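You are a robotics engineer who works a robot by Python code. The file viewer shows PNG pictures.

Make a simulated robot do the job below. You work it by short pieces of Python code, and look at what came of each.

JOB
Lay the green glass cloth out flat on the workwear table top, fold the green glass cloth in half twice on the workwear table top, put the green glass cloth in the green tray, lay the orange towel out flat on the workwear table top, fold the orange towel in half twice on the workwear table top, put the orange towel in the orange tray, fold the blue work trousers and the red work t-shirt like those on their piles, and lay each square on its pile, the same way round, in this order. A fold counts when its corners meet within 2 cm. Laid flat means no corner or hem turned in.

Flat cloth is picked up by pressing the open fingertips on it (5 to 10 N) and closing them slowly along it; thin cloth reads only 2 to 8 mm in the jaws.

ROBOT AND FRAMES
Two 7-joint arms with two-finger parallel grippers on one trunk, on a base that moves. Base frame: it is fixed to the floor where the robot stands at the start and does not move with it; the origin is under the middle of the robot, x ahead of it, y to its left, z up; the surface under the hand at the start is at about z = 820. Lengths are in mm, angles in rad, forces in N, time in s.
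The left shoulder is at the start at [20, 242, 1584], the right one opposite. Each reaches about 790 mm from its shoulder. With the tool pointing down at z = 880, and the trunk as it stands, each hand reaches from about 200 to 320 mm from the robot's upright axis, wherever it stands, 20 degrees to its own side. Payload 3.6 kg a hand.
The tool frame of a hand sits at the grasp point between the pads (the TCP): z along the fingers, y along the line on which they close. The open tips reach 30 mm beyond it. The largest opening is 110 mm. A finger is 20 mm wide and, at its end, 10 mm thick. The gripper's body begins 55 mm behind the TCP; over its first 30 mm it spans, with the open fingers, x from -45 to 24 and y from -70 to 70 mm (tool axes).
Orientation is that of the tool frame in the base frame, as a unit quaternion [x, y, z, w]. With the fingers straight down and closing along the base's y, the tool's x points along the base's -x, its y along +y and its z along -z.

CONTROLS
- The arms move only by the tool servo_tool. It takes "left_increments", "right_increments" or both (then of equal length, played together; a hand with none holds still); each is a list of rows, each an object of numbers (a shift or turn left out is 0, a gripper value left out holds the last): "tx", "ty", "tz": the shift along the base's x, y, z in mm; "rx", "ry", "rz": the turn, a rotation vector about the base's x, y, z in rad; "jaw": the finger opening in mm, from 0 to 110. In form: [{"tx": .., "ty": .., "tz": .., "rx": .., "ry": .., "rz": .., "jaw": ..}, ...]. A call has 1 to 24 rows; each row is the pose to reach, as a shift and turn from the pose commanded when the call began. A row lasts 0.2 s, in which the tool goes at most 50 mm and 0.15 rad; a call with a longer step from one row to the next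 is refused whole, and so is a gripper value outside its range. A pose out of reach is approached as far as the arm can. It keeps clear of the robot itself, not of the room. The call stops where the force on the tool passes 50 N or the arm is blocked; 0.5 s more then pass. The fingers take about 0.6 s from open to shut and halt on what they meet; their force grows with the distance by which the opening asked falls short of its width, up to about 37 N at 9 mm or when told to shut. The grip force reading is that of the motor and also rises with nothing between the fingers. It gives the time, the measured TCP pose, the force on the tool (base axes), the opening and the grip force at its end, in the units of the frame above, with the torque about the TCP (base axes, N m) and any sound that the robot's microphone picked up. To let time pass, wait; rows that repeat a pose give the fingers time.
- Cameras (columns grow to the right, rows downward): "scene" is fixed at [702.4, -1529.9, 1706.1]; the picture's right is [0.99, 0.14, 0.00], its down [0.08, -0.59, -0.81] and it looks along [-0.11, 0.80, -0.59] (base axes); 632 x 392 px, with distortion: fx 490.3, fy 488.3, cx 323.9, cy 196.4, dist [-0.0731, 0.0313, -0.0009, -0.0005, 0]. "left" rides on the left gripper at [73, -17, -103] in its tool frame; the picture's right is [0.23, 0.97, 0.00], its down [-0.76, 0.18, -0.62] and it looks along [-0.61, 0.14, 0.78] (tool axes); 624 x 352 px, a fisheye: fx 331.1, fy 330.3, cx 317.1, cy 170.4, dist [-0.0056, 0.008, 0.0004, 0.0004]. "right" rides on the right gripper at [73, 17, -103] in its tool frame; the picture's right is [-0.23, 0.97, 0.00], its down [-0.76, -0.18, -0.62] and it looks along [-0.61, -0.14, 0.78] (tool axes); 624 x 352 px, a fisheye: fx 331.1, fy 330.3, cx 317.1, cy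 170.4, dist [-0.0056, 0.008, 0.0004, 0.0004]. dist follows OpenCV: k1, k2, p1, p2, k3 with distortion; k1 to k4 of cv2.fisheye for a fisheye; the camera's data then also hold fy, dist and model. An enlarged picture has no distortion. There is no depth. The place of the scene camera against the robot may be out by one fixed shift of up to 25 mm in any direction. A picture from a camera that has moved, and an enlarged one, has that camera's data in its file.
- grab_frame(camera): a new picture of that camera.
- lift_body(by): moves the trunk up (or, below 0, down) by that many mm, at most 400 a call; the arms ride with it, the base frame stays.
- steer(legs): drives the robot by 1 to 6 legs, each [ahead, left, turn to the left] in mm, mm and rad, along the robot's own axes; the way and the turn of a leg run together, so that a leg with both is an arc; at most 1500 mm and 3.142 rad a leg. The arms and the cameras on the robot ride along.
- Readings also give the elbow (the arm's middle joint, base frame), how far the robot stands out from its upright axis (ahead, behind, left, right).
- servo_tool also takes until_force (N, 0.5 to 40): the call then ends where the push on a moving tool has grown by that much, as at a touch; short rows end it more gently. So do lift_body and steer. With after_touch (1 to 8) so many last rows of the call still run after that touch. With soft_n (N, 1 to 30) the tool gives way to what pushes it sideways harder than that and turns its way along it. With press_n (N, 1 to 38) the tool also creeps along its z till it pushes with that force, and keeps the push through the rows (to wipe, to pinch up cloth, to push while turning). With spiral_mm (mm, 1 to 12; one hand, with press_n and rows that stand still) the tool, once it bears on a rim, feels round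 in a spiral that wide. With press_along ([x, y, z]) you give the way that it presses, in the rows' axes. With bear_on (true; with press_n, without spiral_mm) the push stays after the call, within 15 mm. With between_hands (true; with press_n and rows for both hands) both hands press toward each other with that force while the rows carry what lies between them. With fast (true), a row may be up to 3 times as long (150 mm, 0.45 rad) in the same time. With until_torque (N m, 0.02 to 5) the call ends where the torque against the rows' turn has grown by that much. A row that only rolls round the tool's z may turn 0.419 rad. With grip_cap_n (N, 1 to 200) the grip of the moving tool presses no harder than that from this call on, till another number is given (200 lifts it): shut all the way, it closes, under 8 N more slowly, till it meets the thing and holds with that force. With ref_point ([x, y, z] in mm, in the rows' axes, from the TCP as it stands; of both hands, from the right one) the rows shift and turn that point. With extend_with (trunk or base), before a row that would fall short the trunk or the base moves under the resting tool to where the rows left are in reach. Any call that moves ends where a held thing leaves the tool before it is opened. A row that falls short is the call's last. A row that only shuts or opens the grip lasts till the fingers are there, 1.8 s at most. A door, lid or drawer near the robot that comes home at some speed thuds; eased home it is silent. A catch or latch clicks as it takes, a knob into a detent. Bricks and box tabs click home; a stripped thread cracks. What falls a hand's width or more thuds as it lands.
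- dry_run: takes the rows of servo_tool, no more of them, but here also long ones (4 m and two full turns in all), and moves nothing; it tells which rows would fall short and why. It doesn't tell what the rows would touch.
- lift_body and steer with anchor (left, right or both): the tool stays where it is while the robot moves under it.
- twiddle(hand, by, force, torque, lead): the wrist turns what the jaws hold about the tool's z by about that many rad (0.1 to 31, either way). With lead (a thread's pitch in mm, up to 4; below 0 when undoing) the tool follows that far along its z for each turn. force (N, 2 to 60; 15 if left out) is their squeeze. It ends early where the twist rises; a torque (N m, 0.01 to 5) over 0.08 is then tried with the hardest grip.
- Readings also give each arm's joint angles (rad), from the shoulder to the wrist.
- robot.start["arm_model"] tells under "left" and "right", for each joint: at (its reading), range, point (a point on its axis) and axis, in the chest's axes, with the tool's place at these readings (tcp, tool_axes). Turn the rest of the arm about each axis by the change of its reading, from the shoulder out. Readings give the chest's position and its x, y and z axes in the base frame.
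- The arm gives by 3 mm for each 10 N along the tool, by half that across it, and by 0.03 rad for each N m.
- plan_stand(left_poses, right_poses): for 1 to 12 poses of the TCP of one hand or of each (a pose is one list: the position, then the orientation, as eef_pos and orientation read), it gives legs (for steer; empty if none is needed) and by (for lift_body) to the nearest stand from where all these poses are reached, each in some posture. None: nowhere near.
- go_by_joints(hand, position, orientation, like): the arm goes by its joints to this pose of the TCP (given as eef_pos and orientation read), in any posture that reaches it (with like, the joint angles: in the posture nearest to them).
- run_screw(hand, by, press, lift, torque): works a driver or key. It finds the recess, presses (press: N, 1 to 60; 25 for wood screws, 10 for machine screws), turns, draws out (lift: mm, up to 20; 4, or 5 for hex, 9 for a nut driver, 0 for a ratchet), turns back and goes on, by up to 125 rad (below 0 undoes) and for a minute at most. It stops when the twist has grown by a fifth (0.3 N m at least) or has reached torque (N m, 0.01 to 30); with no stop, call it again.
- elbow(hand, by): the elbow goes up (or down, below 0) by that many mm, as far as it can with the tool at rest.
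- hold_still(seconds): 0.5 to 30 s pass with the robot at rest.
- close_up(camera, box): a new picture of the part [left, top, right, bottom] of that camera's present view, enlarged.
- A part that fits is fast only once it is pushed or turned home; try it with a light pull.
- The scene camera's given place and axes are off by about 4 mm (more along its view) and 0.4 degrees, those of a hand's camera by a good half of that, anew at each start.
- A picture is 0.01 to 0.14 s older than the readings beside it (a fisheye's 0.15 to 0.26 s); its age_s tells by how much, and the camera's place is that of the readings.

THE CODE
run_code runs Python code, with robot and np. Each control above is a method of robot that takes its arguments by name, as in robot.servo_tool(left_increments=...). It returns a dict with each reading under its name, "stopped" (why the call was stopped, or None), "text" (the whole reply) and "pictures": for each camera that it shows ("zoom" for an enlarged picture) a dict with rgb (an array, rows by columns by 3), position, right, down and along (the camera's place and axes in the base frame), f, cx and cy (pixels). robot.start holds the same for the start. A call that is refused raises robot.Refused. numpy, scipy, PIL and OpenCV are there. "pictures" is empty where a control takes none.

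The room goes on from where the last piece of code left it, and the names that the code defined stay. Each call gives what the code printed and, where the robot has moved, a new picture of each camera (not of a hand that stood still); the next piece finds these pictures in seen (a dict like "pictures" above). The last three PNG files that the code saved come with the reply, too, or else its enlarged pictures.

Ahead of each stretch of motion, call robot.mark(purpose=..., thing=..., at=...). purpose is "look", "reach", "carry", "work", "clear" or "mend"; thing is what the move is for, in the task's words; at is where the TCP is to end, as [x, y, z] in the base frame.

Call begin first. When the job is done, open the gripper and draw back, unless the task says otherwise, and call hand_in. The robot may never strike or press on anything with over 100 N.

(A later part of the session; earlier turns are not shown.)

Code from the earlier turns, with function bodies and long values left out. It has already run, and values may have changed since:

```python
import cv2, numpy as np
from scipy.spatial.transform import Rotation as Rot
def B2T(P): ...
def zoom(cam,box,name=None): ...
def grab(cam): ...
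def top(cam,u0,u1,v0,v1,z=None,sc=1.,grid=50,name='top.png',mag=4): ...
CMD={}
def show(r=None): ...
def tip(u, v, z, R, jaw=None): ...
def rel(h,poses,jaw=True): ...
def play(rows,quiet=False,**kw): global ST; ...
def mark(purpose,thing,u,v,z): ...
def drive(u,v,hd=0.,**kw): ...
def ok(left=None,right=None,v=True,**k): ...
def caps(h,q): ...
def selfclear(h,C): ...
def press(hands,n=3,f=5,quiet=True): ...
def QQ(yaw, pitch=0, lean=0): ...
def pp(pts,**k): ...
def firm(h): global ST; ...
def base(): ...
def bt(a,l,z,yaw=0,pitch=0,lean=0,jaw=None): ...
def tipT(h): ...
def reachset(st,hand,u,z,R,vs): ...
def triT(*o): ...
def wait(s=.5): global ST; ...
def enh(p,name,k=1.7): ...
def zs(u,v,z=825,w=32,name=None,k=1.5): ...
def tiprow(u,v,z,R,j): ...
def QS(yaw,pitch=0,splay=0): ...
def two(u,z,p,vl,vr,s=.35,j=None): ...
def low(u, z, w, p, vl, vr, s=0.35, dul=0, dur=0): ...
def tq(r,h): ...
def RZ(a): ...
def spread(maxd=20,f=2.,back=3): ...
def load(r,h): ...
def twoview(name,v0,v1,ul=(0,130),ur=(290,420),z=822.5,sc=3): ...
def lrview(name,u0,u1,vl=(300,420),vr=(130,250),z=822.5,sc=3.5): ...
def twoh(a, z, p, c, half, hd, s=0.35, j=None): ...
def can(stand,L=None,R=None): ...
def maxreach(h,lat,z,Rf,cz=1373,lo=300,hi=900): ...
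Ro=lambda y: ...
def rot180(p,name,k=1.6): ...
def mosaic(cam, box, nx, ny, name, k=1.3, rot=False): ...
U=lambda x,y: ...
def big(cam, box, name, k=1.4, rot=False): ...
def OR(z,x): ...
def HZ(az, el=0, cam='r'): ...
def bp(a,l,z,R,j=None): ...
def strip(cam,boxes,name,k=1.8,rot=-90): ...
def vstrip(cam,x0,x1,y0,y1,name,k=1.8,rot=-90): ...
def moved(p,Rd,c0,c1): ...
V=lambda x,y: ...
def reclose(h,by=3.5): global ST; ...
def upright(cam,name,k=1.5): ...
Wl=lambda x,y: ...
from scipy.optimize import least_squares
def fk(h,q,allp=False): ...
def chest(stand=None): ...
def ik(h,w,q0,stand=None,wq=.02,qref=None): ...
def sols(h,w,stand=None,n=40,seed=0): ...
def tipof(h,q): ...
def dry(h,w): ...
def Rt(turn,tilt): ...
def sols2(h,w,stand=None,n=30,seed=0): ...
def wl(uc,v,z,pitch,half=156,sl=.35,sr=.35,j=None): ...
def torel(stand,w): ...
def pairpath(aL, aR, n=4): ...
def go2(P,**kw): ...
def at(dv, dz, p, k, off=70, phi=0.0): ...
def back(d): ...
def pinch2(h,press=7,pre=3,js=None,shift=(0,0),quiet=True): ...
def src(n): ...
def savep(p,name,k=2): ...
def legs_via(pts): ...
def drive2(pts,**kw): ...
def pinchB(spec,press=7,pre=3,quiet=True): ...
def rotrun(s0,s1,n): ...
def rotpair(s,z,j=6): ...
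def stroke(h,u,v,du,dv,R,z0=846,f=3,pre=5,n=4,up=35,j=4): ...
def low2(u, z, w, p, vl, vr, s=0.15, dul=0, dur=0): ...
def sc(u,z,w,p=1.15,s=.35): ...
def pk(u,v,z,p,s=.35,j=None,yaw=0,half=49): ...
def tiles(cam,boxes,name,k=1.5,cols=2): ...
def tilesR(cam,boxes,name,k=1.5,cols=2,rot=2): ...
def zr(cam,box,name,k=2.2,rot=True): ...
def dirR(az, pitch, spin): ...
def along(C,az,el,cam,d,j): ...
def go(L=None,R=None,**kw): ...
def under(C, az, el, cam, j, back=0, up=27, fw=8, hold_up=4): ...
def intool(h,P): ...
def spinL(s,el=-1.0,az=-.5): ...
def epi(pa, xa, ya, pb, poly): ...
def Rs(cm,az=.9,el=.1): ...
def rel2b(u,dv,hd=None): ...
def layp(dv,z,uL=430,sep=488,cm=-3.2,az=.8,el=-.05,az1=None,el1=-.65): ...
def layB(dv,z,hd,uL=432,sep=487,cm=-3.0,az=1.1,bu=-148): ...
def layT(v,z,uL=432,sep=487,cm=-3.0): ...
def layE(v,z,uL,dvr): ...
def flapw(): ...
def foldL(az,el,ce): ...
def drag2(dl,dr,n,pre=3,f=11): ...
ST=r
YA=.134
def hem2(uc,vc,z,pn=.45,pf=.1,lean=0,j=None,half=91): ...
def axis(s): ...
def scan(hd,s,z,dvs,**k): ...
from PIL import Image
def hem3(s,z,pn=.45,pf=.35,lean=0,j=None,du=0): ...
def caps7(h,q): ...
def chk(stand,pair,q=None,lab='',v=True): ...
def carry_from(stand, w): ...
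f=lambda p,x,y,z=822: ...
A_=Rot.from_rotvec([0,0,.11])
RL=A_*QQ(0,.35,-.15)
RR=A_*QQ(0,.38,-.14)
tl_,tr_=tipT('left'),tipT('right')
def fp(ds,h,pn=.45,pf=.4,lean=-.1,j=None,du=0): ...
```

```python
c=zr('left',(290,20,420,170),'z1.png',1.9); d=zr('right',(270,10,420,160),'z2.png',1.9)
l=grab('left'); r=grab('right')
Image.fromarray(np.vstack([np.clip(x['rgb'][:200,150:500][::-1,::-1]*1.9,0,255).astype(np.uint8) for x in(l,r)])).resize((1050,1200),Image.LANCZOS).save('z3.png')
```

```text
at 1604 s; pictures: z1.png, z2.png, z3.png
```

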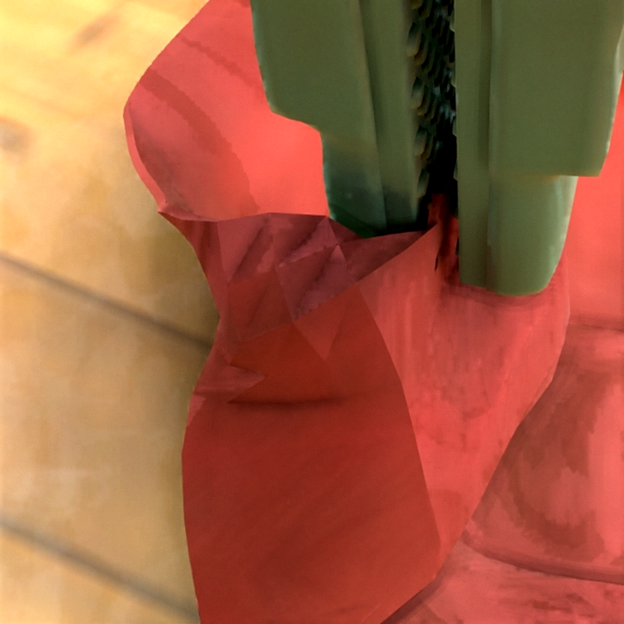

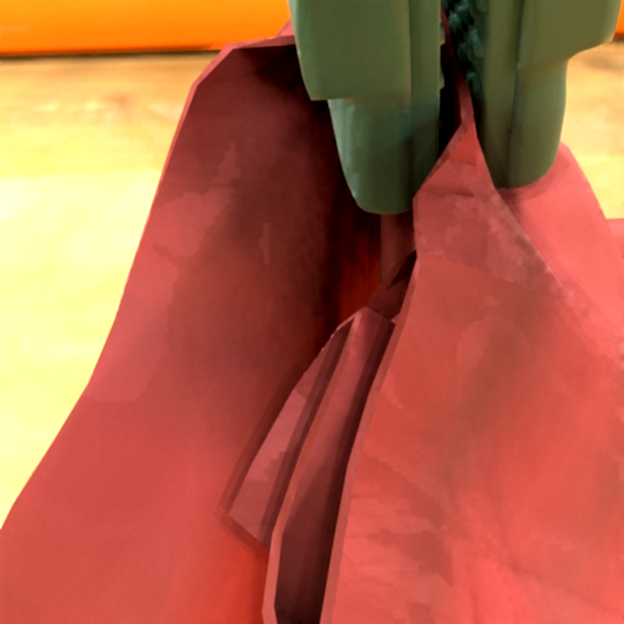

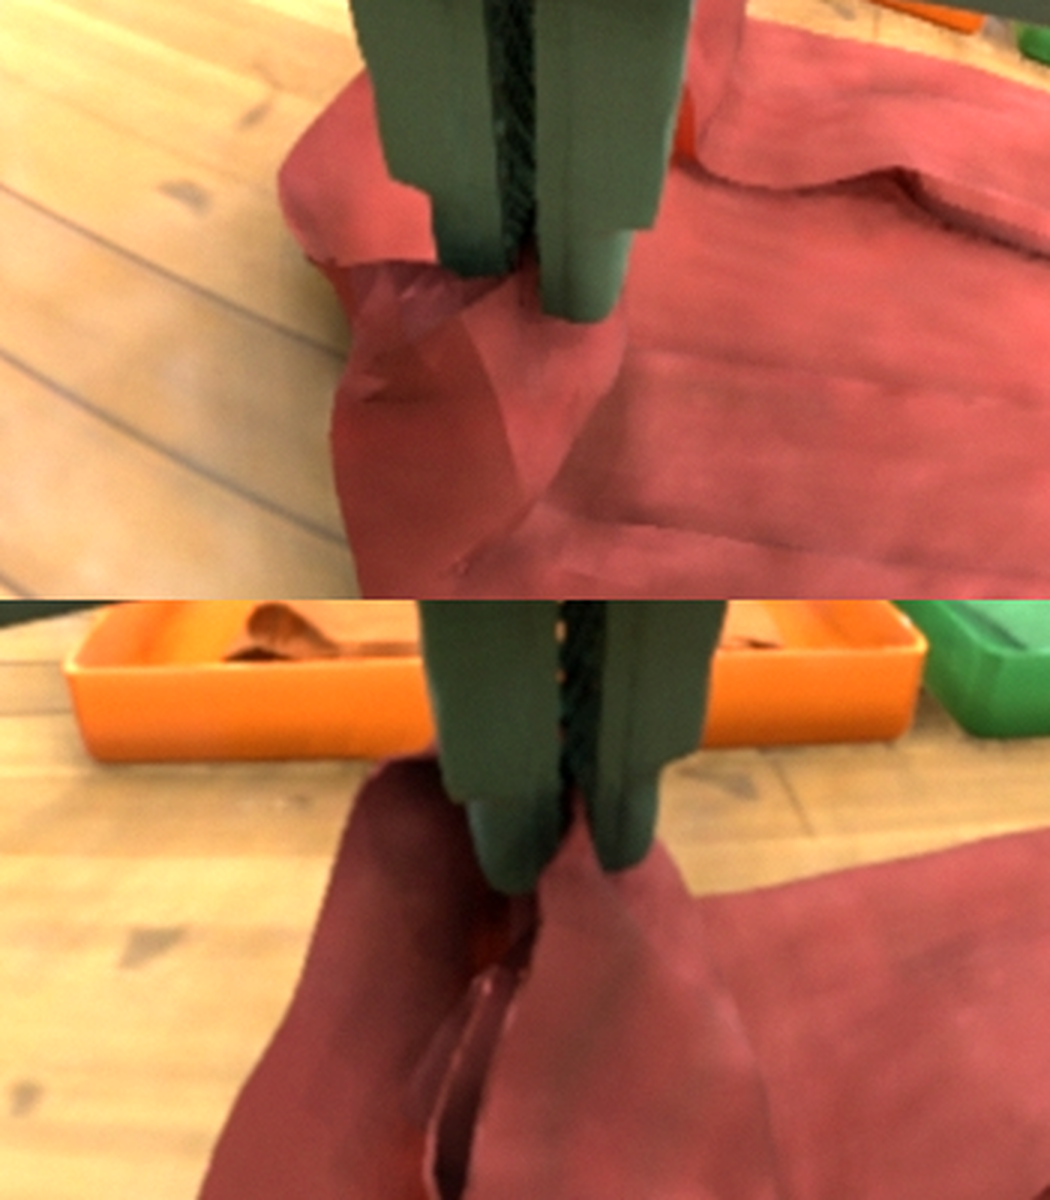

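```python
q0={h:np.array(ST[h+'_joint angles']) for h in('left','right')}
for st in [(-138,-10,.5),(-138,10,.5),(-138,30,.5),(-138,10,.58),(-138,35,.42),(-138,60,.45)]:
    for p in(0.,.1):
        pr=(tip(200,45,826,A_*QQ(0,p,0)),tip(388,62,826,A_*QQ(0,p,0)))
        chk((*st,1378),pr,q0,lab=f'{st} {p}')
print(ST['stands out'],ST['trunk travel left (down, up)'])
```

```text
(-138, -10, 0.5) 0.0 l [ 0.54 -0.31 -1.16  0.82  0.87 -1.6   1.15] e0 sc13 | r [ 0.68  0.1  -0.59  0.71  0.89 -1.54  1.14] e0 sc48 |  mut 38
(-138, -10, 0.5) 0.1 l [ 0.51 -0.24 -1.22  0.97  0.8  -1.56  1.21] e0 sc21 | r [ 0.6   0.15 -0.64  0.88  0.83 -1.51  1.23] e0 sc49 |  mut 36
(-138, 10, 0.5) 0.0 l [ 0.54 -0.37 -1.17  0.75  0.84 -1.57  1.15] e0 sc0 | r [ 0.63  0.16 -0.58  0.81  0.92 -1.58  1.16] e0 sc47 |  mut 36
(-138, 10, 0.5) 0.1 l [ 0.5  -0.3  -1.23  0.91  0.77 -1.55  1.22] e0 sc7 | r [ 0.56  0.2  -0.63  0.96  0.86 -1.54  1.23] e0 sc49 |  mut 36
(-138, 30, 0.5) 0.0 l [ 0.71 -0.39 -1.57  0.7   1.17 -1.43  1.26] e2 sc19 | r [ 0.58  0.21 -0.57  0.9   0.95 -1.61  1.17] e0 sc47 |  mut 37
(-138, 30, 0.5) 0.1 l [ 0.5  -0.36 -1.24  0.84  0.74 -1.52  1.23] e0 sc-7 | r [ 0.52  0.25 -0.62  1.04  0.88 -1.56  1.24] e0 sc49 |  mut 36
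(-138, 10, 0.58) 0.0 l [ 0.7  -0.39 -1.57  0.71  1.16 -1.42  1.19] e5 sc18 | r [ 0.54  0.26 -0.55  0.97  0.98 -1.64  1.24] e0 sc47 |  mut 45
(-138, 10, 0.58) 0.1 l [ 0.51 -0.38 -1.25  0.8   0.75 -1.5   1.14] e0 sc-10 | r [ 0.48  0.3  -0.59  1.09  0.9  -1.58  1.3 ] e0 sc49 |  mut 36
(-138, 35, 0.42) 0.0 l [ 0.53 -0.36 -1.16  0.78  0.83 -1.59  1.23] e0 sc1 | r [ 0.66  0.12 -0.6   0.76  0.91 -1.56  1.08] e0 sc47 |  mut 29
(-138, 35, 0.42) 0.1 l [ 0.49 -0.29 -1.22  0.92  0.76 -1.56  1.31] e0 sc6 | r [ 0.59  0.17 -0.65  0.92  0.85 -1.52  1.16] e0 sc48 |  mut 36
(-138, 60, 0.45) 0.0 l [ 0.69 -0.39 -1.57  0.73  1.15 -1.42  1.34] e6 sc17 | r [ 0.57  0.23 -0.58  0.92  0.97 -1.62  1.12] e0 sc46 |  mut 37
(-138, 60, 0.45) 0.1 l [ 0.55 -0.39 -1.36  0.78  0.82 -1.48  1.33] e0 sc-6 | r [ 0.51  0.27 -0.63  1.06  0.9  -1.56  1.19] e0 sc48 |  mut 36
[527.0, 321.0, 302.0, 391.0] [-492.0, 271.0]
at 1604 s; pictures: none, as the robot has not moved
```

```python
mark('mend','red work t-shirt',200,52,860)
drive(-138,-12,.5,anchor='both')
RL=A_*QQ(0,.06,-.08)
go([tip(205,25,862,A_*QQ(0,.25,-.1)),tip(201,52,836,RL)],[tip(398,42,862,A_*QQ(0,.25,-.1)),tip(394,69,836,RL)],step=25,quiet=True)
go([tip(201,55,836,RL,30),tip(200,52,852,RL,52)],[tip(394,72,836,RL,30),tip(393,69,852,RL,52)],step=8,hold=3)
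c=zr('left',(200,0,450,190),'z1.png',1.8); d=zr('right',(200,0,450,190),'z2.png',1.8)
e=zoom('scene',(312,115,412,177),'z3.png')
```

```text
L T [200.4  -8.1 912.9] ypr [ 0.17  0.39 -0.11] F [ 0.7  0.3 -0.1] w 3.2 gf 23.9 elb [ -84.  196. 1103.]
R T [393.2   4.2 915.3] ypr [ 0.18  0.4  -0.11] F [-0.1  1.5 -0.2] w 3.7 gf 37.0 elb [ 158. -227. 1114.]
base [-151.4  -29.2] 0.467 chest z 1378.7 t 1605.0 stopped None
  > stops so far: 1 | cut short: leg 1
L T [198.8  52.4 883.3] ypr [ 0.11  0.06 -0.08] F [ 0.1 -0.8  0.2] w 54.6 gf 0.0 elb [ -59.  216. 1116.]
R T [391.4  71.  881.2] ypr [ 0.11  0.06 -0.08] F [-0.1  0.1 -0.2] w 52.3 gf 0.0 elb [ 185. -107. 1173.]
base [-151.4  -29.2] 0.467 chest z 1378.7 t 1608.3 stopped None
  > left joints allow a turn about the tool's z of: [4.363, -0.349] | right joints allow a turn about the tool's z of: [1.92, -4.189] | stops so far: 1
at 1608 s; pictures: scene, right, left, z1.png, z2.png, z3.png
```

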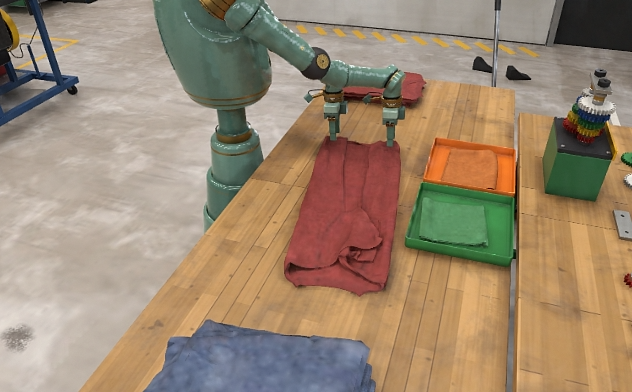

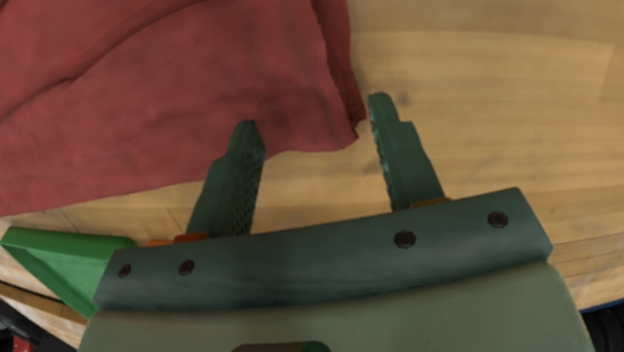

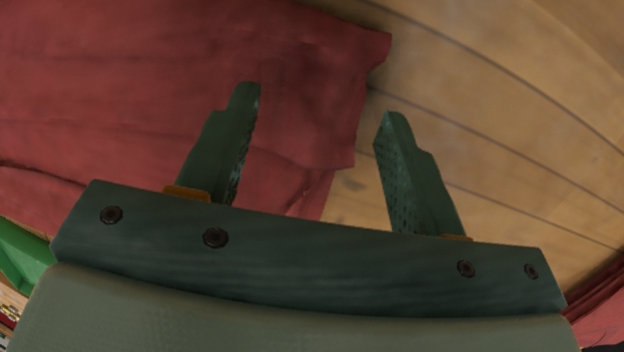

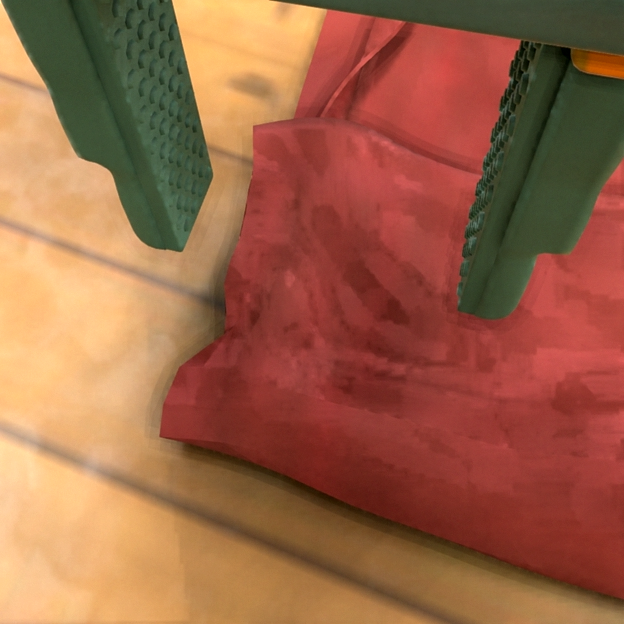

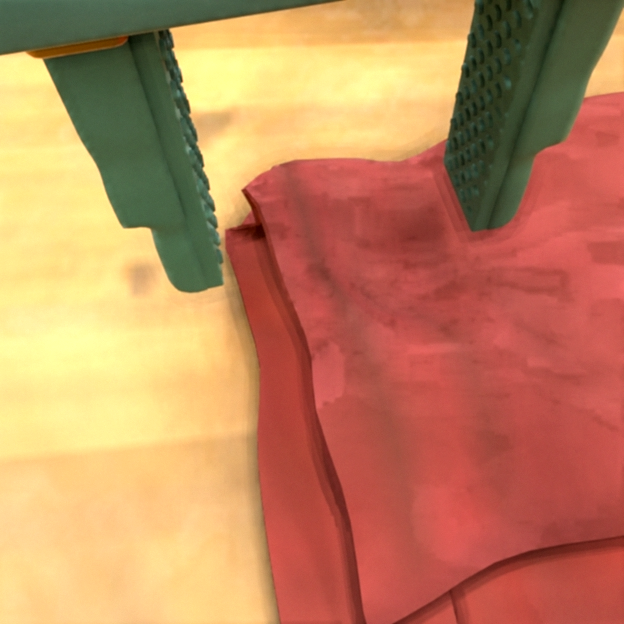

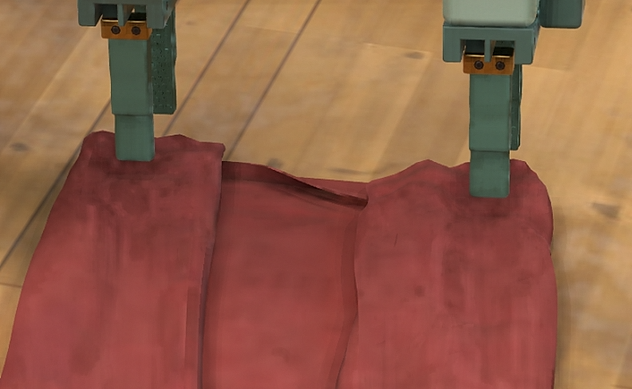

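```python
print('L hem',f(c,226,330,828),f(c,240,235,828),f(c,254,127,828),'corner',f(c,162,435,828),'body',f(c,297,115),f(c,325,12))
print('R body',f(d,226,235),f(d,260,370),f(d,262,460),f(d,280,620),'flap',f(d,245,190,832),f(d,308,350,830),f(d,350,520,830),f(d,365,620,830))
print(ok([tip(200,45,815,RL)],[tip(390,62,815,RL)]), ok([tip(200,45,815,A_*QQ(0,0,0))],[tip(390,62,815,A_*QQ(0,0,0))]))
print(np.round(ST['left_joint angles'],2),np.round(ST['right_joint angles'],2))
e=zoom('scene',(270,205,400,305),'z3.png')
```

```text
L hem [185.  67. 828.] [208.  74. 828.] [241.  85. 828.] corner [161.  69. 828.] body [255.  77. 822.] [301.  86. 822.]
R body [411.  95. 822.] [374.  88. 822.] [355.  88. 822.] [327.  87. 822.] flap [417.  89. 832.] [374.  77. 830.] [340.  73. 830.] [324.  72. 830.]
1 rows: right hand would fall short: row 1 (row 1: the arm is stretched; short by 5.0 mm and 0.017 rad; the last pose is in reach with the trunk moved by -100.0 mm; with extend_with the robot looks for a place from which the rows are in reach)
True False
[ 0.52 -0.13 -1.09  1.16  0.92 -1.7   1.19] [ 0.8  -0.01 -0.64  0.61  0.79 -1.57  1.22]
at 1608 s; pictures: scene, z3.png
```

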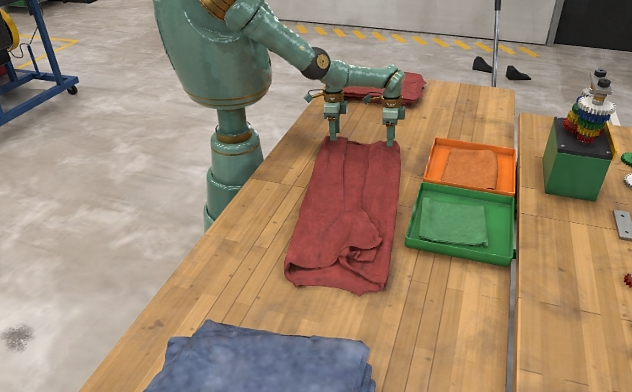

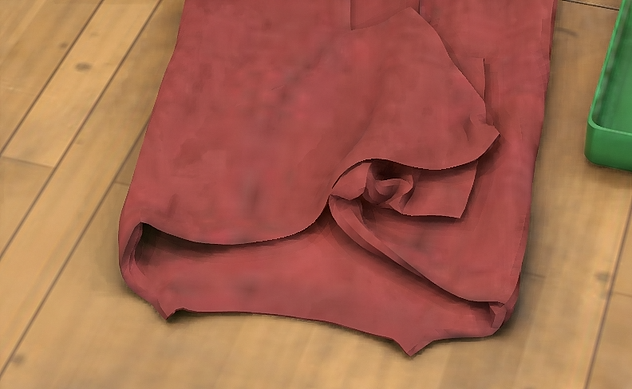

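```python
RL=A_*QQ(0,.02,0); RR=A_*QQ(0,.09,0)
mark('mend','red work t-shirt',201,34,856)
go([tip(201,36,845,RL,58),tip(201,33,831,RL,58)],[tip(385,48,845,RR,58),tip(385,44,831,RR,58)],step=20,quiet=True)
r=press(['left','right'],n=4,f=9); print(load(r,'left'),load(r,'right'))
c=zr('left',(230,30,420,170),'z1.png',1.6); d=zr('right',(230,30,420,170),'z2.png',1.6)
```

```text
left: Fz -3.5 y-load 26 tipz 824.61 roll -0.003 w 57.4 right: Fz -3.7 y-load -54 tipz 824.94 roll -0.009 w 58.1
at 1611 s; pictures: scene, right, left, z1.png, z2.png
```

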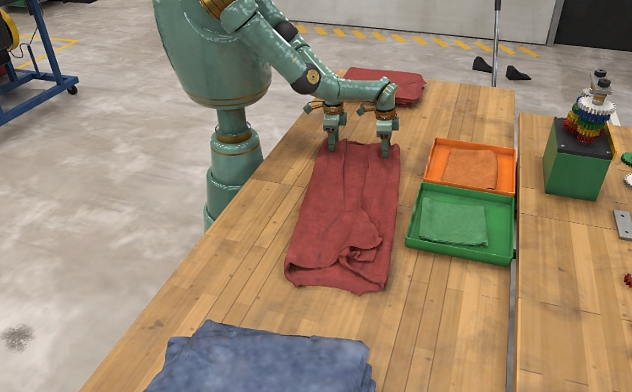

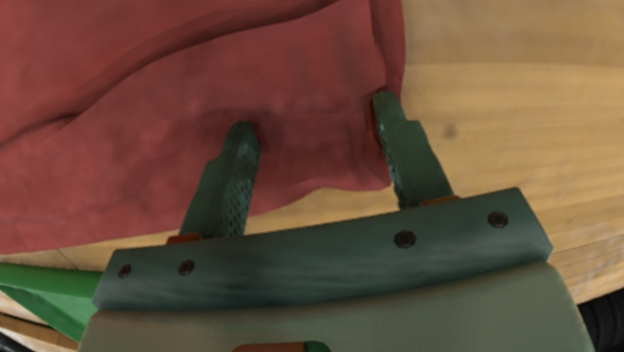

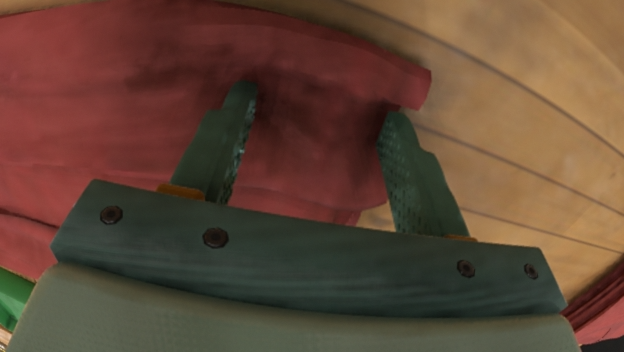

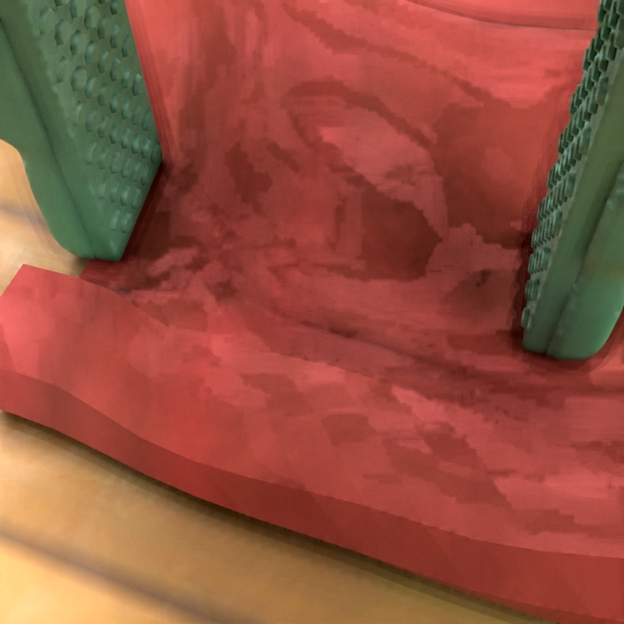

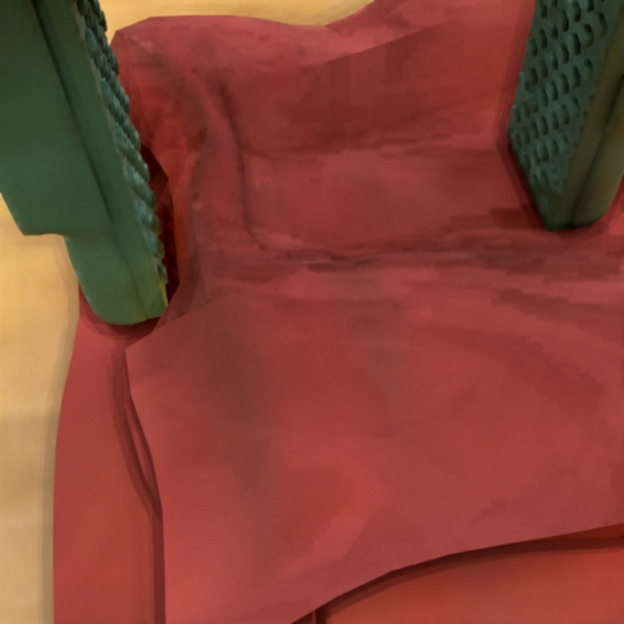

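```python
js=[58,58,58,58,50,42,34,26,18,0,0,0]
rows={}
for h,(pp,dz) in dict(left=(.02,.3),right=(.09,3.0)).items():
    t0=B2T(CMD[h][0]+CMD[h][1].apply([0,0,30])); rr=[]
    for i,j in enumerate(js):
        je=max(j,10); ln=-dz/(je+8)*min(1,(i+1)/2); k=(58-je)/2
        rr.append(tip(t0[0]+.11*k,t0[1]-k,t0[2]+.01*i,A_*QQ(0,pp,ln),float(j)))
    rows[h]=rr
r=play(rows,True,press_n=9); print(load(r,'left'),r['left_gripper_force'],load(r,'right'),r['right_gripper_force'],r['stopped'])
wait(.5); show()
c=zr('left',(230,30,420,170),'z1.png',1.6); d=zr('right',(230,30,420,170),'z2.png',1.6)
e=zoom('scene',(312,115,412,177),'z3.png')
```

```text
left: Fz -2.2 y-load 15 tipz 825.60 roll -0.002 w 33.5 0.6 right: Fz -2.6 y-load -11 tipz 824.24 roll -0.043 w 32.3 0.4 stopped in row 7 (left hand): the arm was blocked (upper arm on the robot's body); the commanded pose is now the measured one
L T [201.2  27.2 855.6] ypr [ 0.11  0.02 -0.  ] F [-0.7 -0.2  3. ] w 33.5 gf 0.4 elb [ -23.  185. 1144.]
R T [384.   43.6 853.7] ypr [ 0.11  0.09 -0.04] F [0.4 0.3 2.9] w 37.2 gf 0.1 elb [ 174. -142. 1145.]
base [-151.4  -29.2] 0.467 chest z 1378.0 t 1613.8 stopped None
  > hardest press of base, trunk or arm so far: 41 N | stops so far: 2
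at 1614 s; hardest press of base, trunk or arm so far: 41 N; pictures: scene, right, left, z1.png, z2.png, z3.png
```

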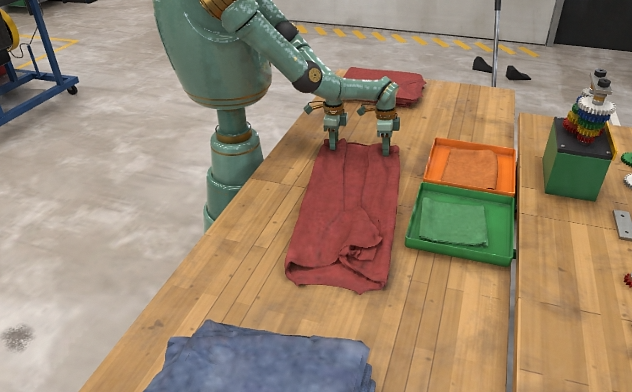

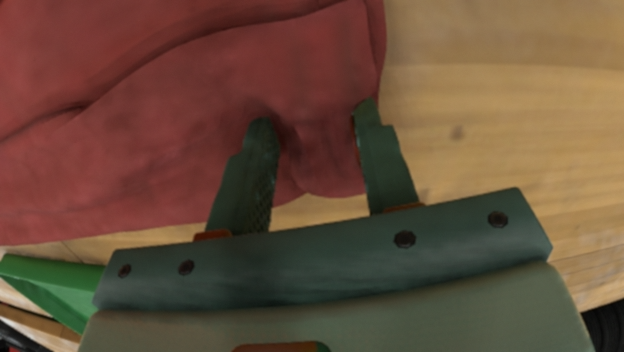

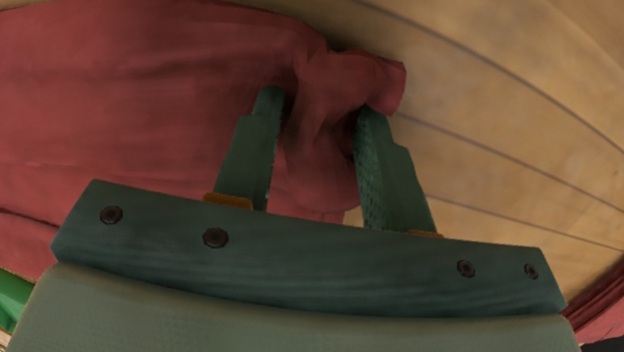

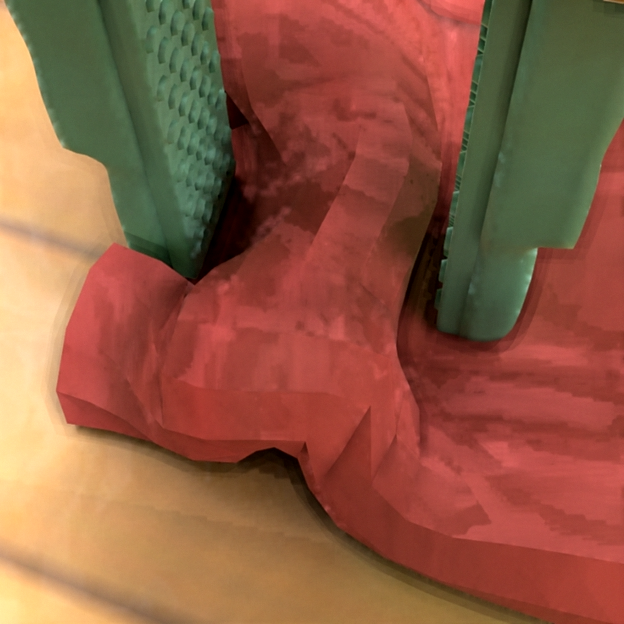

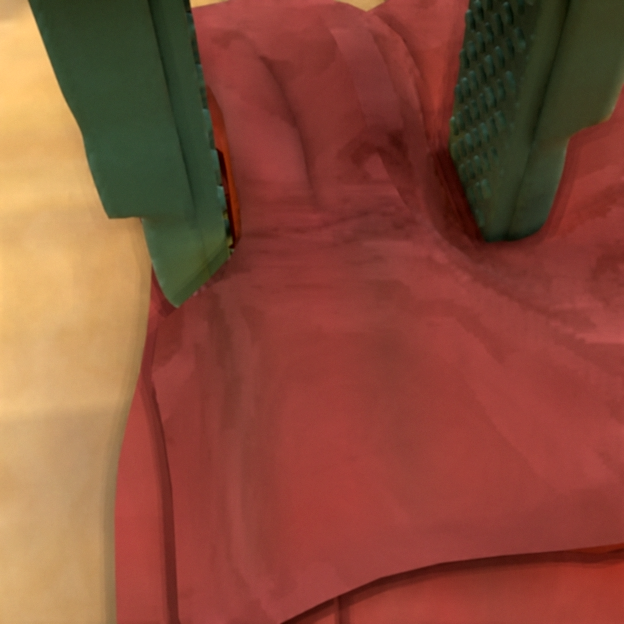

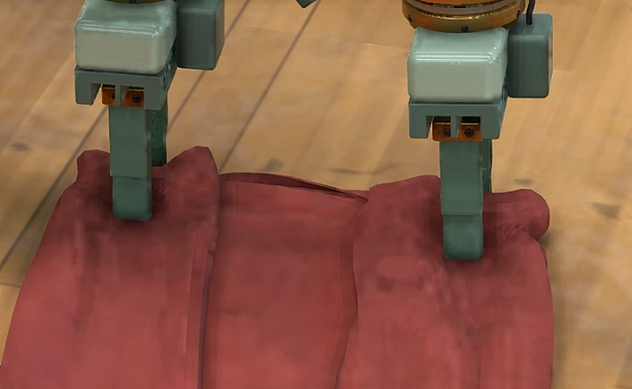

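```python
ql=np.array(ST['left_joint angles']); print(ql.round(2),np.round(ST['right_joint angles'],2))
C=caps7('left',ql); print('sc',selfclear('left',C),'elbow chest',C['up'][1].round())
for j3 in(-1.0,-1.2,-1.4,-1.6,-1.9):
    for v_ in (27,10):
        w=tip(201,v_,825,A_*QQ(0,.02,0)); c_,A2=chest(); p_=A2.inv().apply(w[0]-c_); R_=A2.inv()*w[1]
        def g(x):
            pp,RR_=fk('left',x); return np.r_[(pp-p_)/100,(RR_*R_.inv()).as_rotvec()*2,(x[2]-j3)]
        s=least_squares(g,ql); C=caps7('left',s.x); print(j3,v_,s.x.round(2),'elb',C['up'][1].round(),'sc',round(selfclear('left',C)))
```

```text
[ 0.66 -0.27 -1.34  0.84  1.02 -1.54  1.23] [ 0.68  0.08 -0.63  0.76  0.78 -1.51  1.19]
sc 41.539835113067255 elbow chest [ 205.  132. -227.]
-1.0 27 [ 0.49 -0.32 -1.    0.86  0.71 -1.63  1.11] elb [ 170.  119. -246.] sc 6
-1.0 10 [ 0.49 -0.37 -1.    0.8   0.67 -1.61  1.12] elb [ 167.  105. -241.] sc -5
-1.2 27 [ 0.59 -0.28 -1.2   0.86  0.89 -1.59  1.2 ] elb [ 190.  130. -238.] sc 28
-1.2 10 [ 0.58 -0.33 -1.2   0.8   0.86 -1.57  1.2 ] elb [ 186.  115. -233.] sc 16
-1.4 27 [ 0.68 -0.25 -1.4   0.86  1.06 -1.52  1.27] elb [ 210.  136. -225.] sc 48
-1.4 10 [ 0.68 -0.31 -1.4   0.8   1.04 -1.51  1.27] elb [ 204.  121. -222.] sc 35
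-1.6 27 [ 0.79 -0.24 -1.6   0.86  1.22 -1.43  1.32] elb [ 228.  138. -209.] sc 50
-1.6 10 [ 0.77 -0.3  -1.6   0.8   1.21 -1.43  1.32] elb [ 221.  122. -208.] sc 50
-1.9 27 [ 0.94 -0.27 -1.9   0.86  1.45 -1.27  1.36] elb [ 250.  132. -181.] sc 50
-1.9 10 [ 0.92 -0.32 -1.9   0.8   1.45 -1.28  1.36] elb [ 241.  117. -182.] sc 50
at 1614 s; hardest press of base, trunk or arm so far: 41 N; pictures: none, as the robot has not moved
```

```python
tl0,tr0=tipT('left'),tipT('right'); print(tl0,tr0)
rows={'left':[],'right':[]}
for i,(jl,jr) in enumerate([(33.5,37),(33.5,37),(27,30),(21,23),(15,16),(0,0),(0,0),(0,0)]):
    p=.02+.12*min(1,(i+1)/2); k=(33.5-max(jl,10))/2*.4
    rows['left'].append(tip(tl0[0],tl0[1]-k,tl0[2]-1.6+10*np.sin(p-.02),A_*QQ(0,p,0),float(jl)))
    k=(37-max(jr,10))/2*.6
    rows['right'].append(tip(tr0[0]+.11*k,tr0[1]-k,tr0[2]-1.3,A_*QQ(0,.09,-min(.12,2.6/(max(jr,10)+8))),float(jr)))
print(robot.dry_run(**{h+'_increments':rel(h,x,False) for h,x in rows.items()})['text'])
r=play(rows); print(np.round(ST['left_joint angles'],2))
wait(.5); show()
c=zr('left',(230,30,420,170),'z1.png',1.6); d=zr('right',(230,30,420,170),'z2.png',1.6)
e=zoom('scene',(312,115,412,177),'z3.png')
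```

```text
[201.7   27.17 825.6 ] [386.7   42.61 823.84]
every row is in reach
L T [199.   24.1 856.2] ypr [0.11 0.14 0.  ] F [-0.4  2.4  6.2] w 8.3 gf 13.9 elb [ -36.  199. 1130.]
R T [384.8  40.4 853.9] ypr [ 0.12  0.09 -0.12] F [-0.8  1.5  6.7] w 7.1 gf 31.4 elb [ 178. -132. 1149.]
base [-151.4  -29.2] 0.467 chest z 1378.5 t 1615.5 stopped None
  > left joints allow a turn about the tool's z of: [4.538, -0.175] | right joints allow a turn about the tool's z of: [1.92, -4.363] | hardest press of base, trunk or arm so far: 41 N | stops so far: 2
[ 0.62 -0.2  -1.39  1.    0.88 -1.5   1.34]
L T [199.   24.  856.2] ypr [0.11 0.14 0.  ] F [0.9 2.5 5.6] w 8.3 gf 14.4 elb [ -36.  199. 1130.]
R T [384.8  40.4 853.9] ypr [ 0.12  0.09 -0.12] F [-0.1  1.2  5.2] w 7.1 gf 31.0 elb [ 178. -132. 1149.]
base [-151.4  -29.2] 0.467 chest z 1378.5 t 1616.1 stopped None
  > hardest press of base, trunk or arm so far: 41 N | stops so far: 2
at 1616 s; hardest press of base, trunk or arm so far: 41 N; pictures: scene, right, left, z1.png, z2.png, z3.png
```

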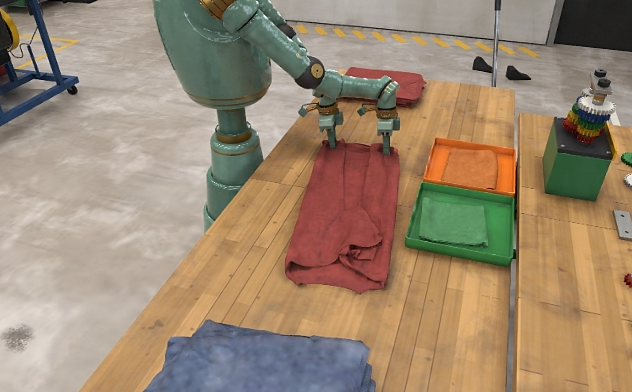

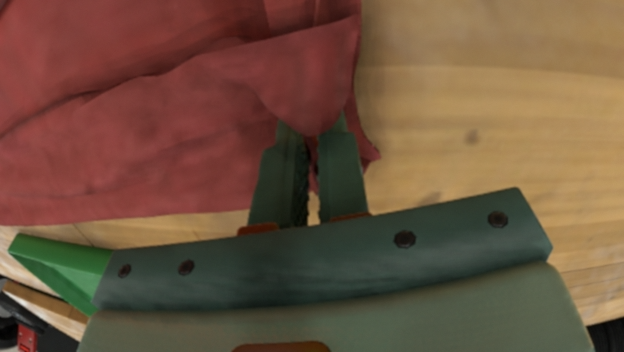

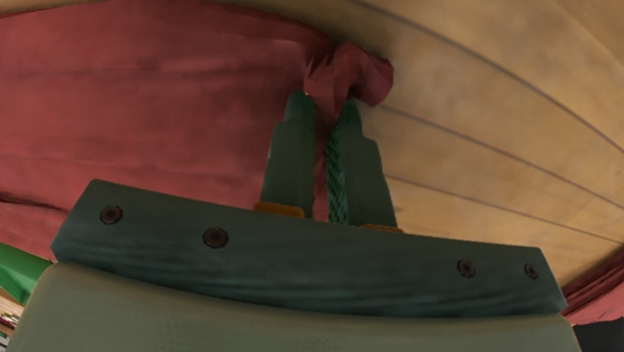

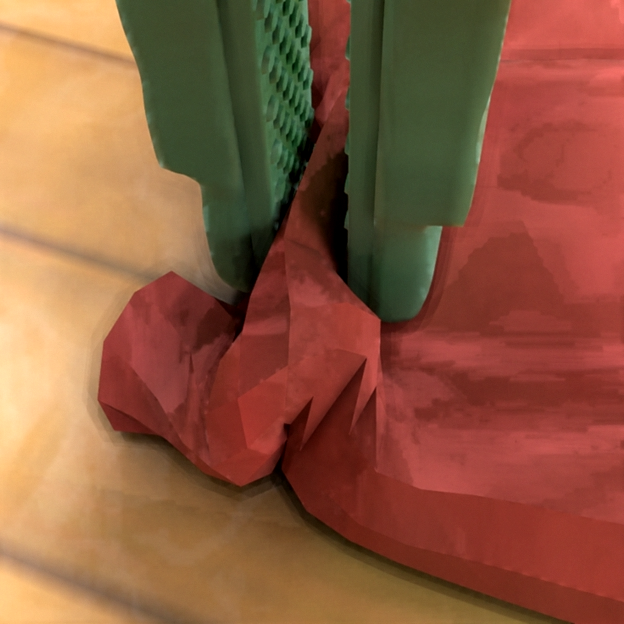

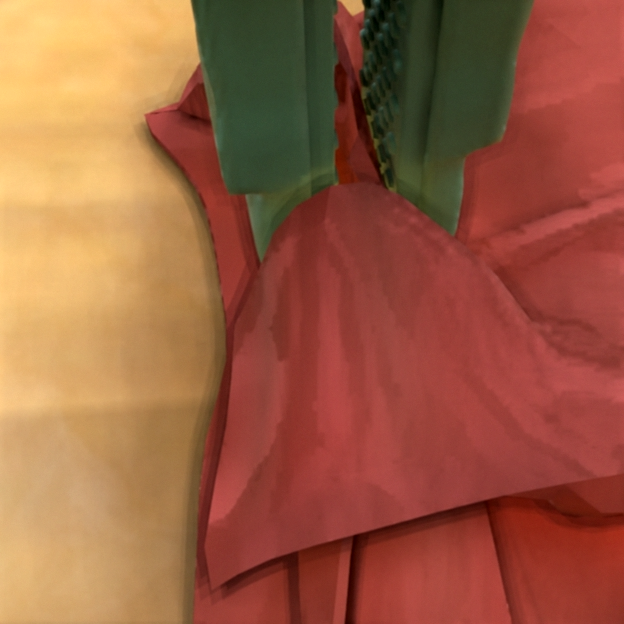

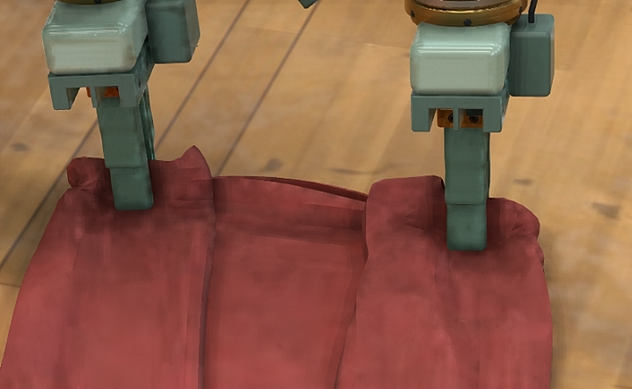

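```python
reclose('left')
tl_,tr_=tipT('left'),tipT('right'); print(tl_,tr_)
q0={h:np.array(ST[h+'_joint angles']) for h in('left','right')}
st=(*base()[:3],1378) if len(base())>=3 else None; print(base())
for ds,h,pn,ln in[(45,60,.4,-.15),(80,105,.55,-.25),(110,145,.6,-.35),(110,145,.45,-.35),(110,145,.75,-.3)]:
    pr=fp(ds,h,pn,.4,ln,du=10); q=chk(None,pr,q0,lab=f'{ds} {pn}'); print('   elbow',caps7('left',q['left'])['up'][1].round(),ok([pr[0]],[pr[1]]))
```

```text
left 7.0 18.3
[204.28  24.09 828.19] [387.99  37.25 824.23]
(np.float64(-151.37562299588015), np.float64(-29.150312622066636), 0.46699999999999997)
45 0.4 l [ 0.59 -0.12 -1.43  1.33  0.67 -1.46  1.56] e0 sc33 | r [ 0.5   0.32 -0.73  1.36  0.64 -1.7   1.44] e0 sc49 |  mut 28
   elbow [ 194.  176. -252.] True
80 0.55 l [ 0.55 -0.13 -1.43  1.47  0.5  -1.46  1.68] e0 sc9 | r [ 0.48  0.36 -0.65  1.52  0.72 -1.97  1.47] e0 sc44 |  mut 30
   elbow [ 182.  174. -259.] True
110 0.6 l [ 0.53 -0.16 -1.41  1.54  0.46 -1.47  1.73] e0 sc-2 | r [ 0.44  0.35 -0.54  1.63  0.76 -2.21  1.46] e0 sc33 |  mut 6
   elbow [ 178.  163. -259.] True
110 0.45 l [ 0.59 -0.18 -1.36  1.5   0.7  -1.52  1.66] e0 sc19 | r [ 0.44  0.35 -0.54  1.63  0.76 -2.21  1.46] e0 sc33 |  mut -4
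   elbow [ 193.  157. -246.] True
110 0.75 l [ 0.5  -0.17 -1.49  1.53  0.24 -1.47  1.83] e0 sc-22 | r [ 0.44  0.39 -0.54  1.66  0.8  -2.17  1.48] e0 sc36 |  mut 24
   elbow [ 167.  161. -264.] True
at 1622 s; hardest press of base, trunk or arm so far: 41 N; pictures: scene
```

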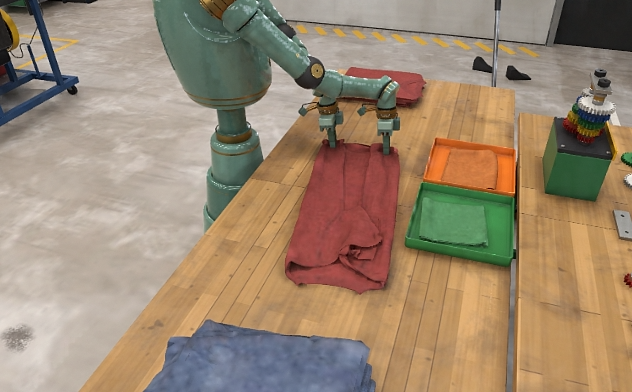

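```python
mark('work','red work t-shirt',290,-560,880)
tl_[2]=tr_[2]=826
go2([fp(20,30,.25,.18,-.1),fp(50,68,.4,.3,-.17,du=5),fp(85,112,.46,.38,-.22,du=12)],hold=3,step=30)
c=zr('left',(200,0,450,190),'z1.png',1.8); d=zr('right',(200,0,450,190),'z2.png',1.8)
e=zoom('scene',(295,100,425,190),'z3.png'); print(np.round(ST['left_joint angles'],2))
```

```text
L T [214.7 -55.6 961.9] ypr [ 0.24  0.44 -0.24] F [-0.1  0.8 -0.3] w 6.1 gf 15.8 elb [ -51.  198. 1122.]
R T [397.  -43.1 963.1] ypr [ 0.22  0.37 -0.23] F [ 0.2 -0.9 -0.7] w 6.8 gf 30.6 elb [ 153. -249. 1114.]
base [-151.4  -29.2] 0.467 chest z 1378.1 t 1624.2 stopped None
  > left joints allow a turn about the tool's z of: [3.665, 0.0] | right joints allow a turn about the tool's z of: [1.047, -4.887] | hardest press of base, trunk or arm so far: 41 N | stops so far: 2
[ 0.58 -0.18 -1.39  1.41  0.63 -1.54  1.63]
at 1624 s; hardest press of base, trunk or arm so far: 41 N; pictures: scene, right, left, z1.png, z2.png, z3.png
```

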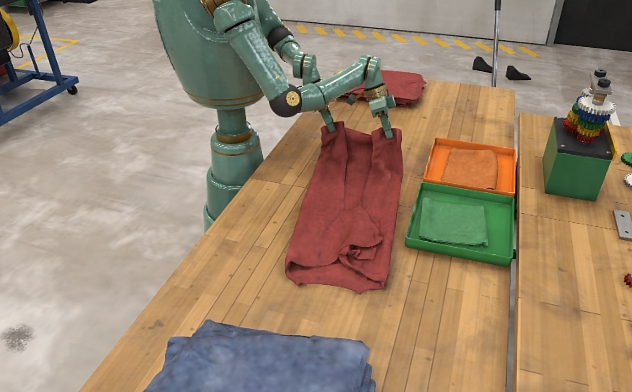

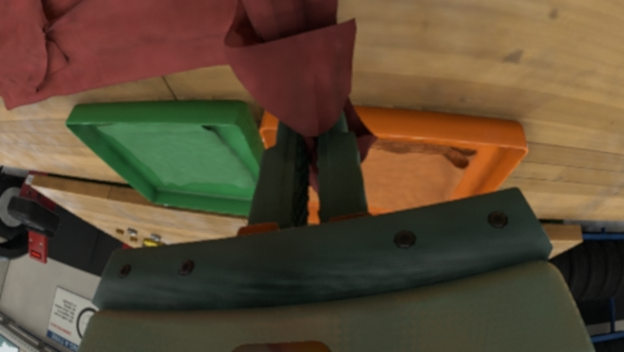

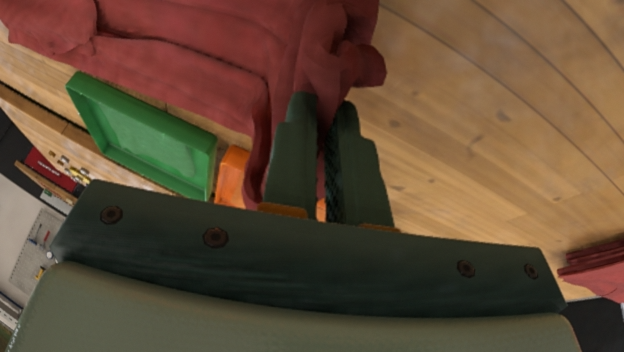

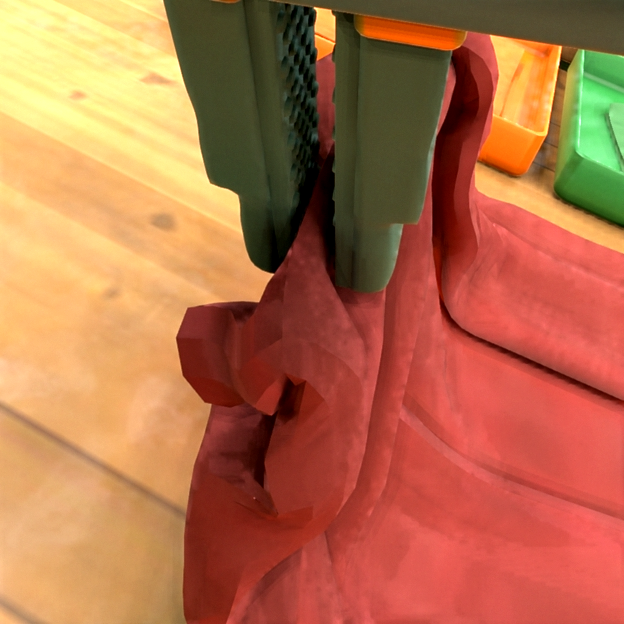

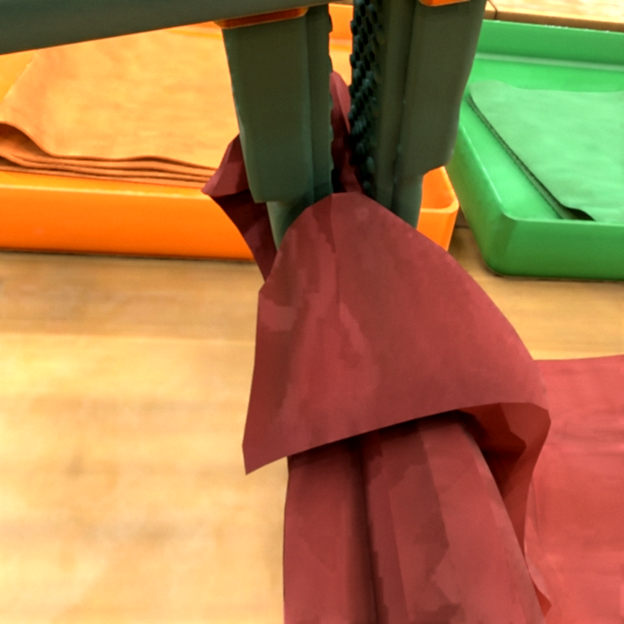

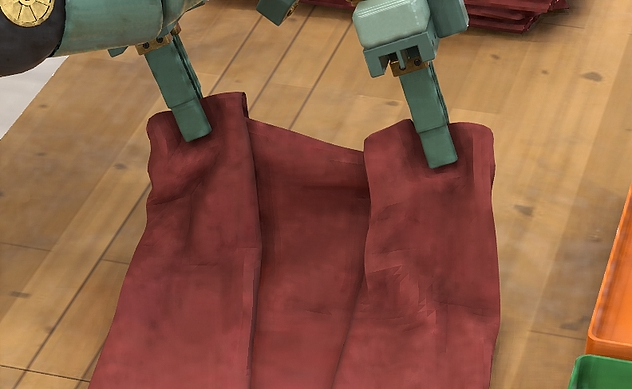

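```python
drive(-140,-350,.467)
wait(.5); print(tipT('left'),tipT('right'))
e=zoom('scene',(265,130,435,305),'z3.png')
tl=top('scene',100,600,-700,0,z=826,sc=1.4,name='z2.png')
```

```text
L T [ 224.9 -376.9  961.6] ypr [ 0.24  0.44 -0.24] F [ 0.4  0.4 -0.6] w 6.1 gf 16.6 elb [ -20. -111. 1139.]
R T [ 407.3 -366.2  961.7] ypr [ 0.22  0.37 -0.24] F [-0.3 -0.8 -0.6] w 6.8 gf 31.1 elb [ 163. -571. 1111.]
base [-141.7 -351.8] 0.464 chest z 1378.2 t 1628.2 stopped None
  > hardest press of base, trunk or arm so far: 41 N | stops so far: 2
[ 238.03 -381.86  936.08] [ 418.55 -370.85  936.12]
at 1629 s; hardest press of base, trunk or arm so far: 41 N; pictures: scene, right, left, z3.png, z2.png
```

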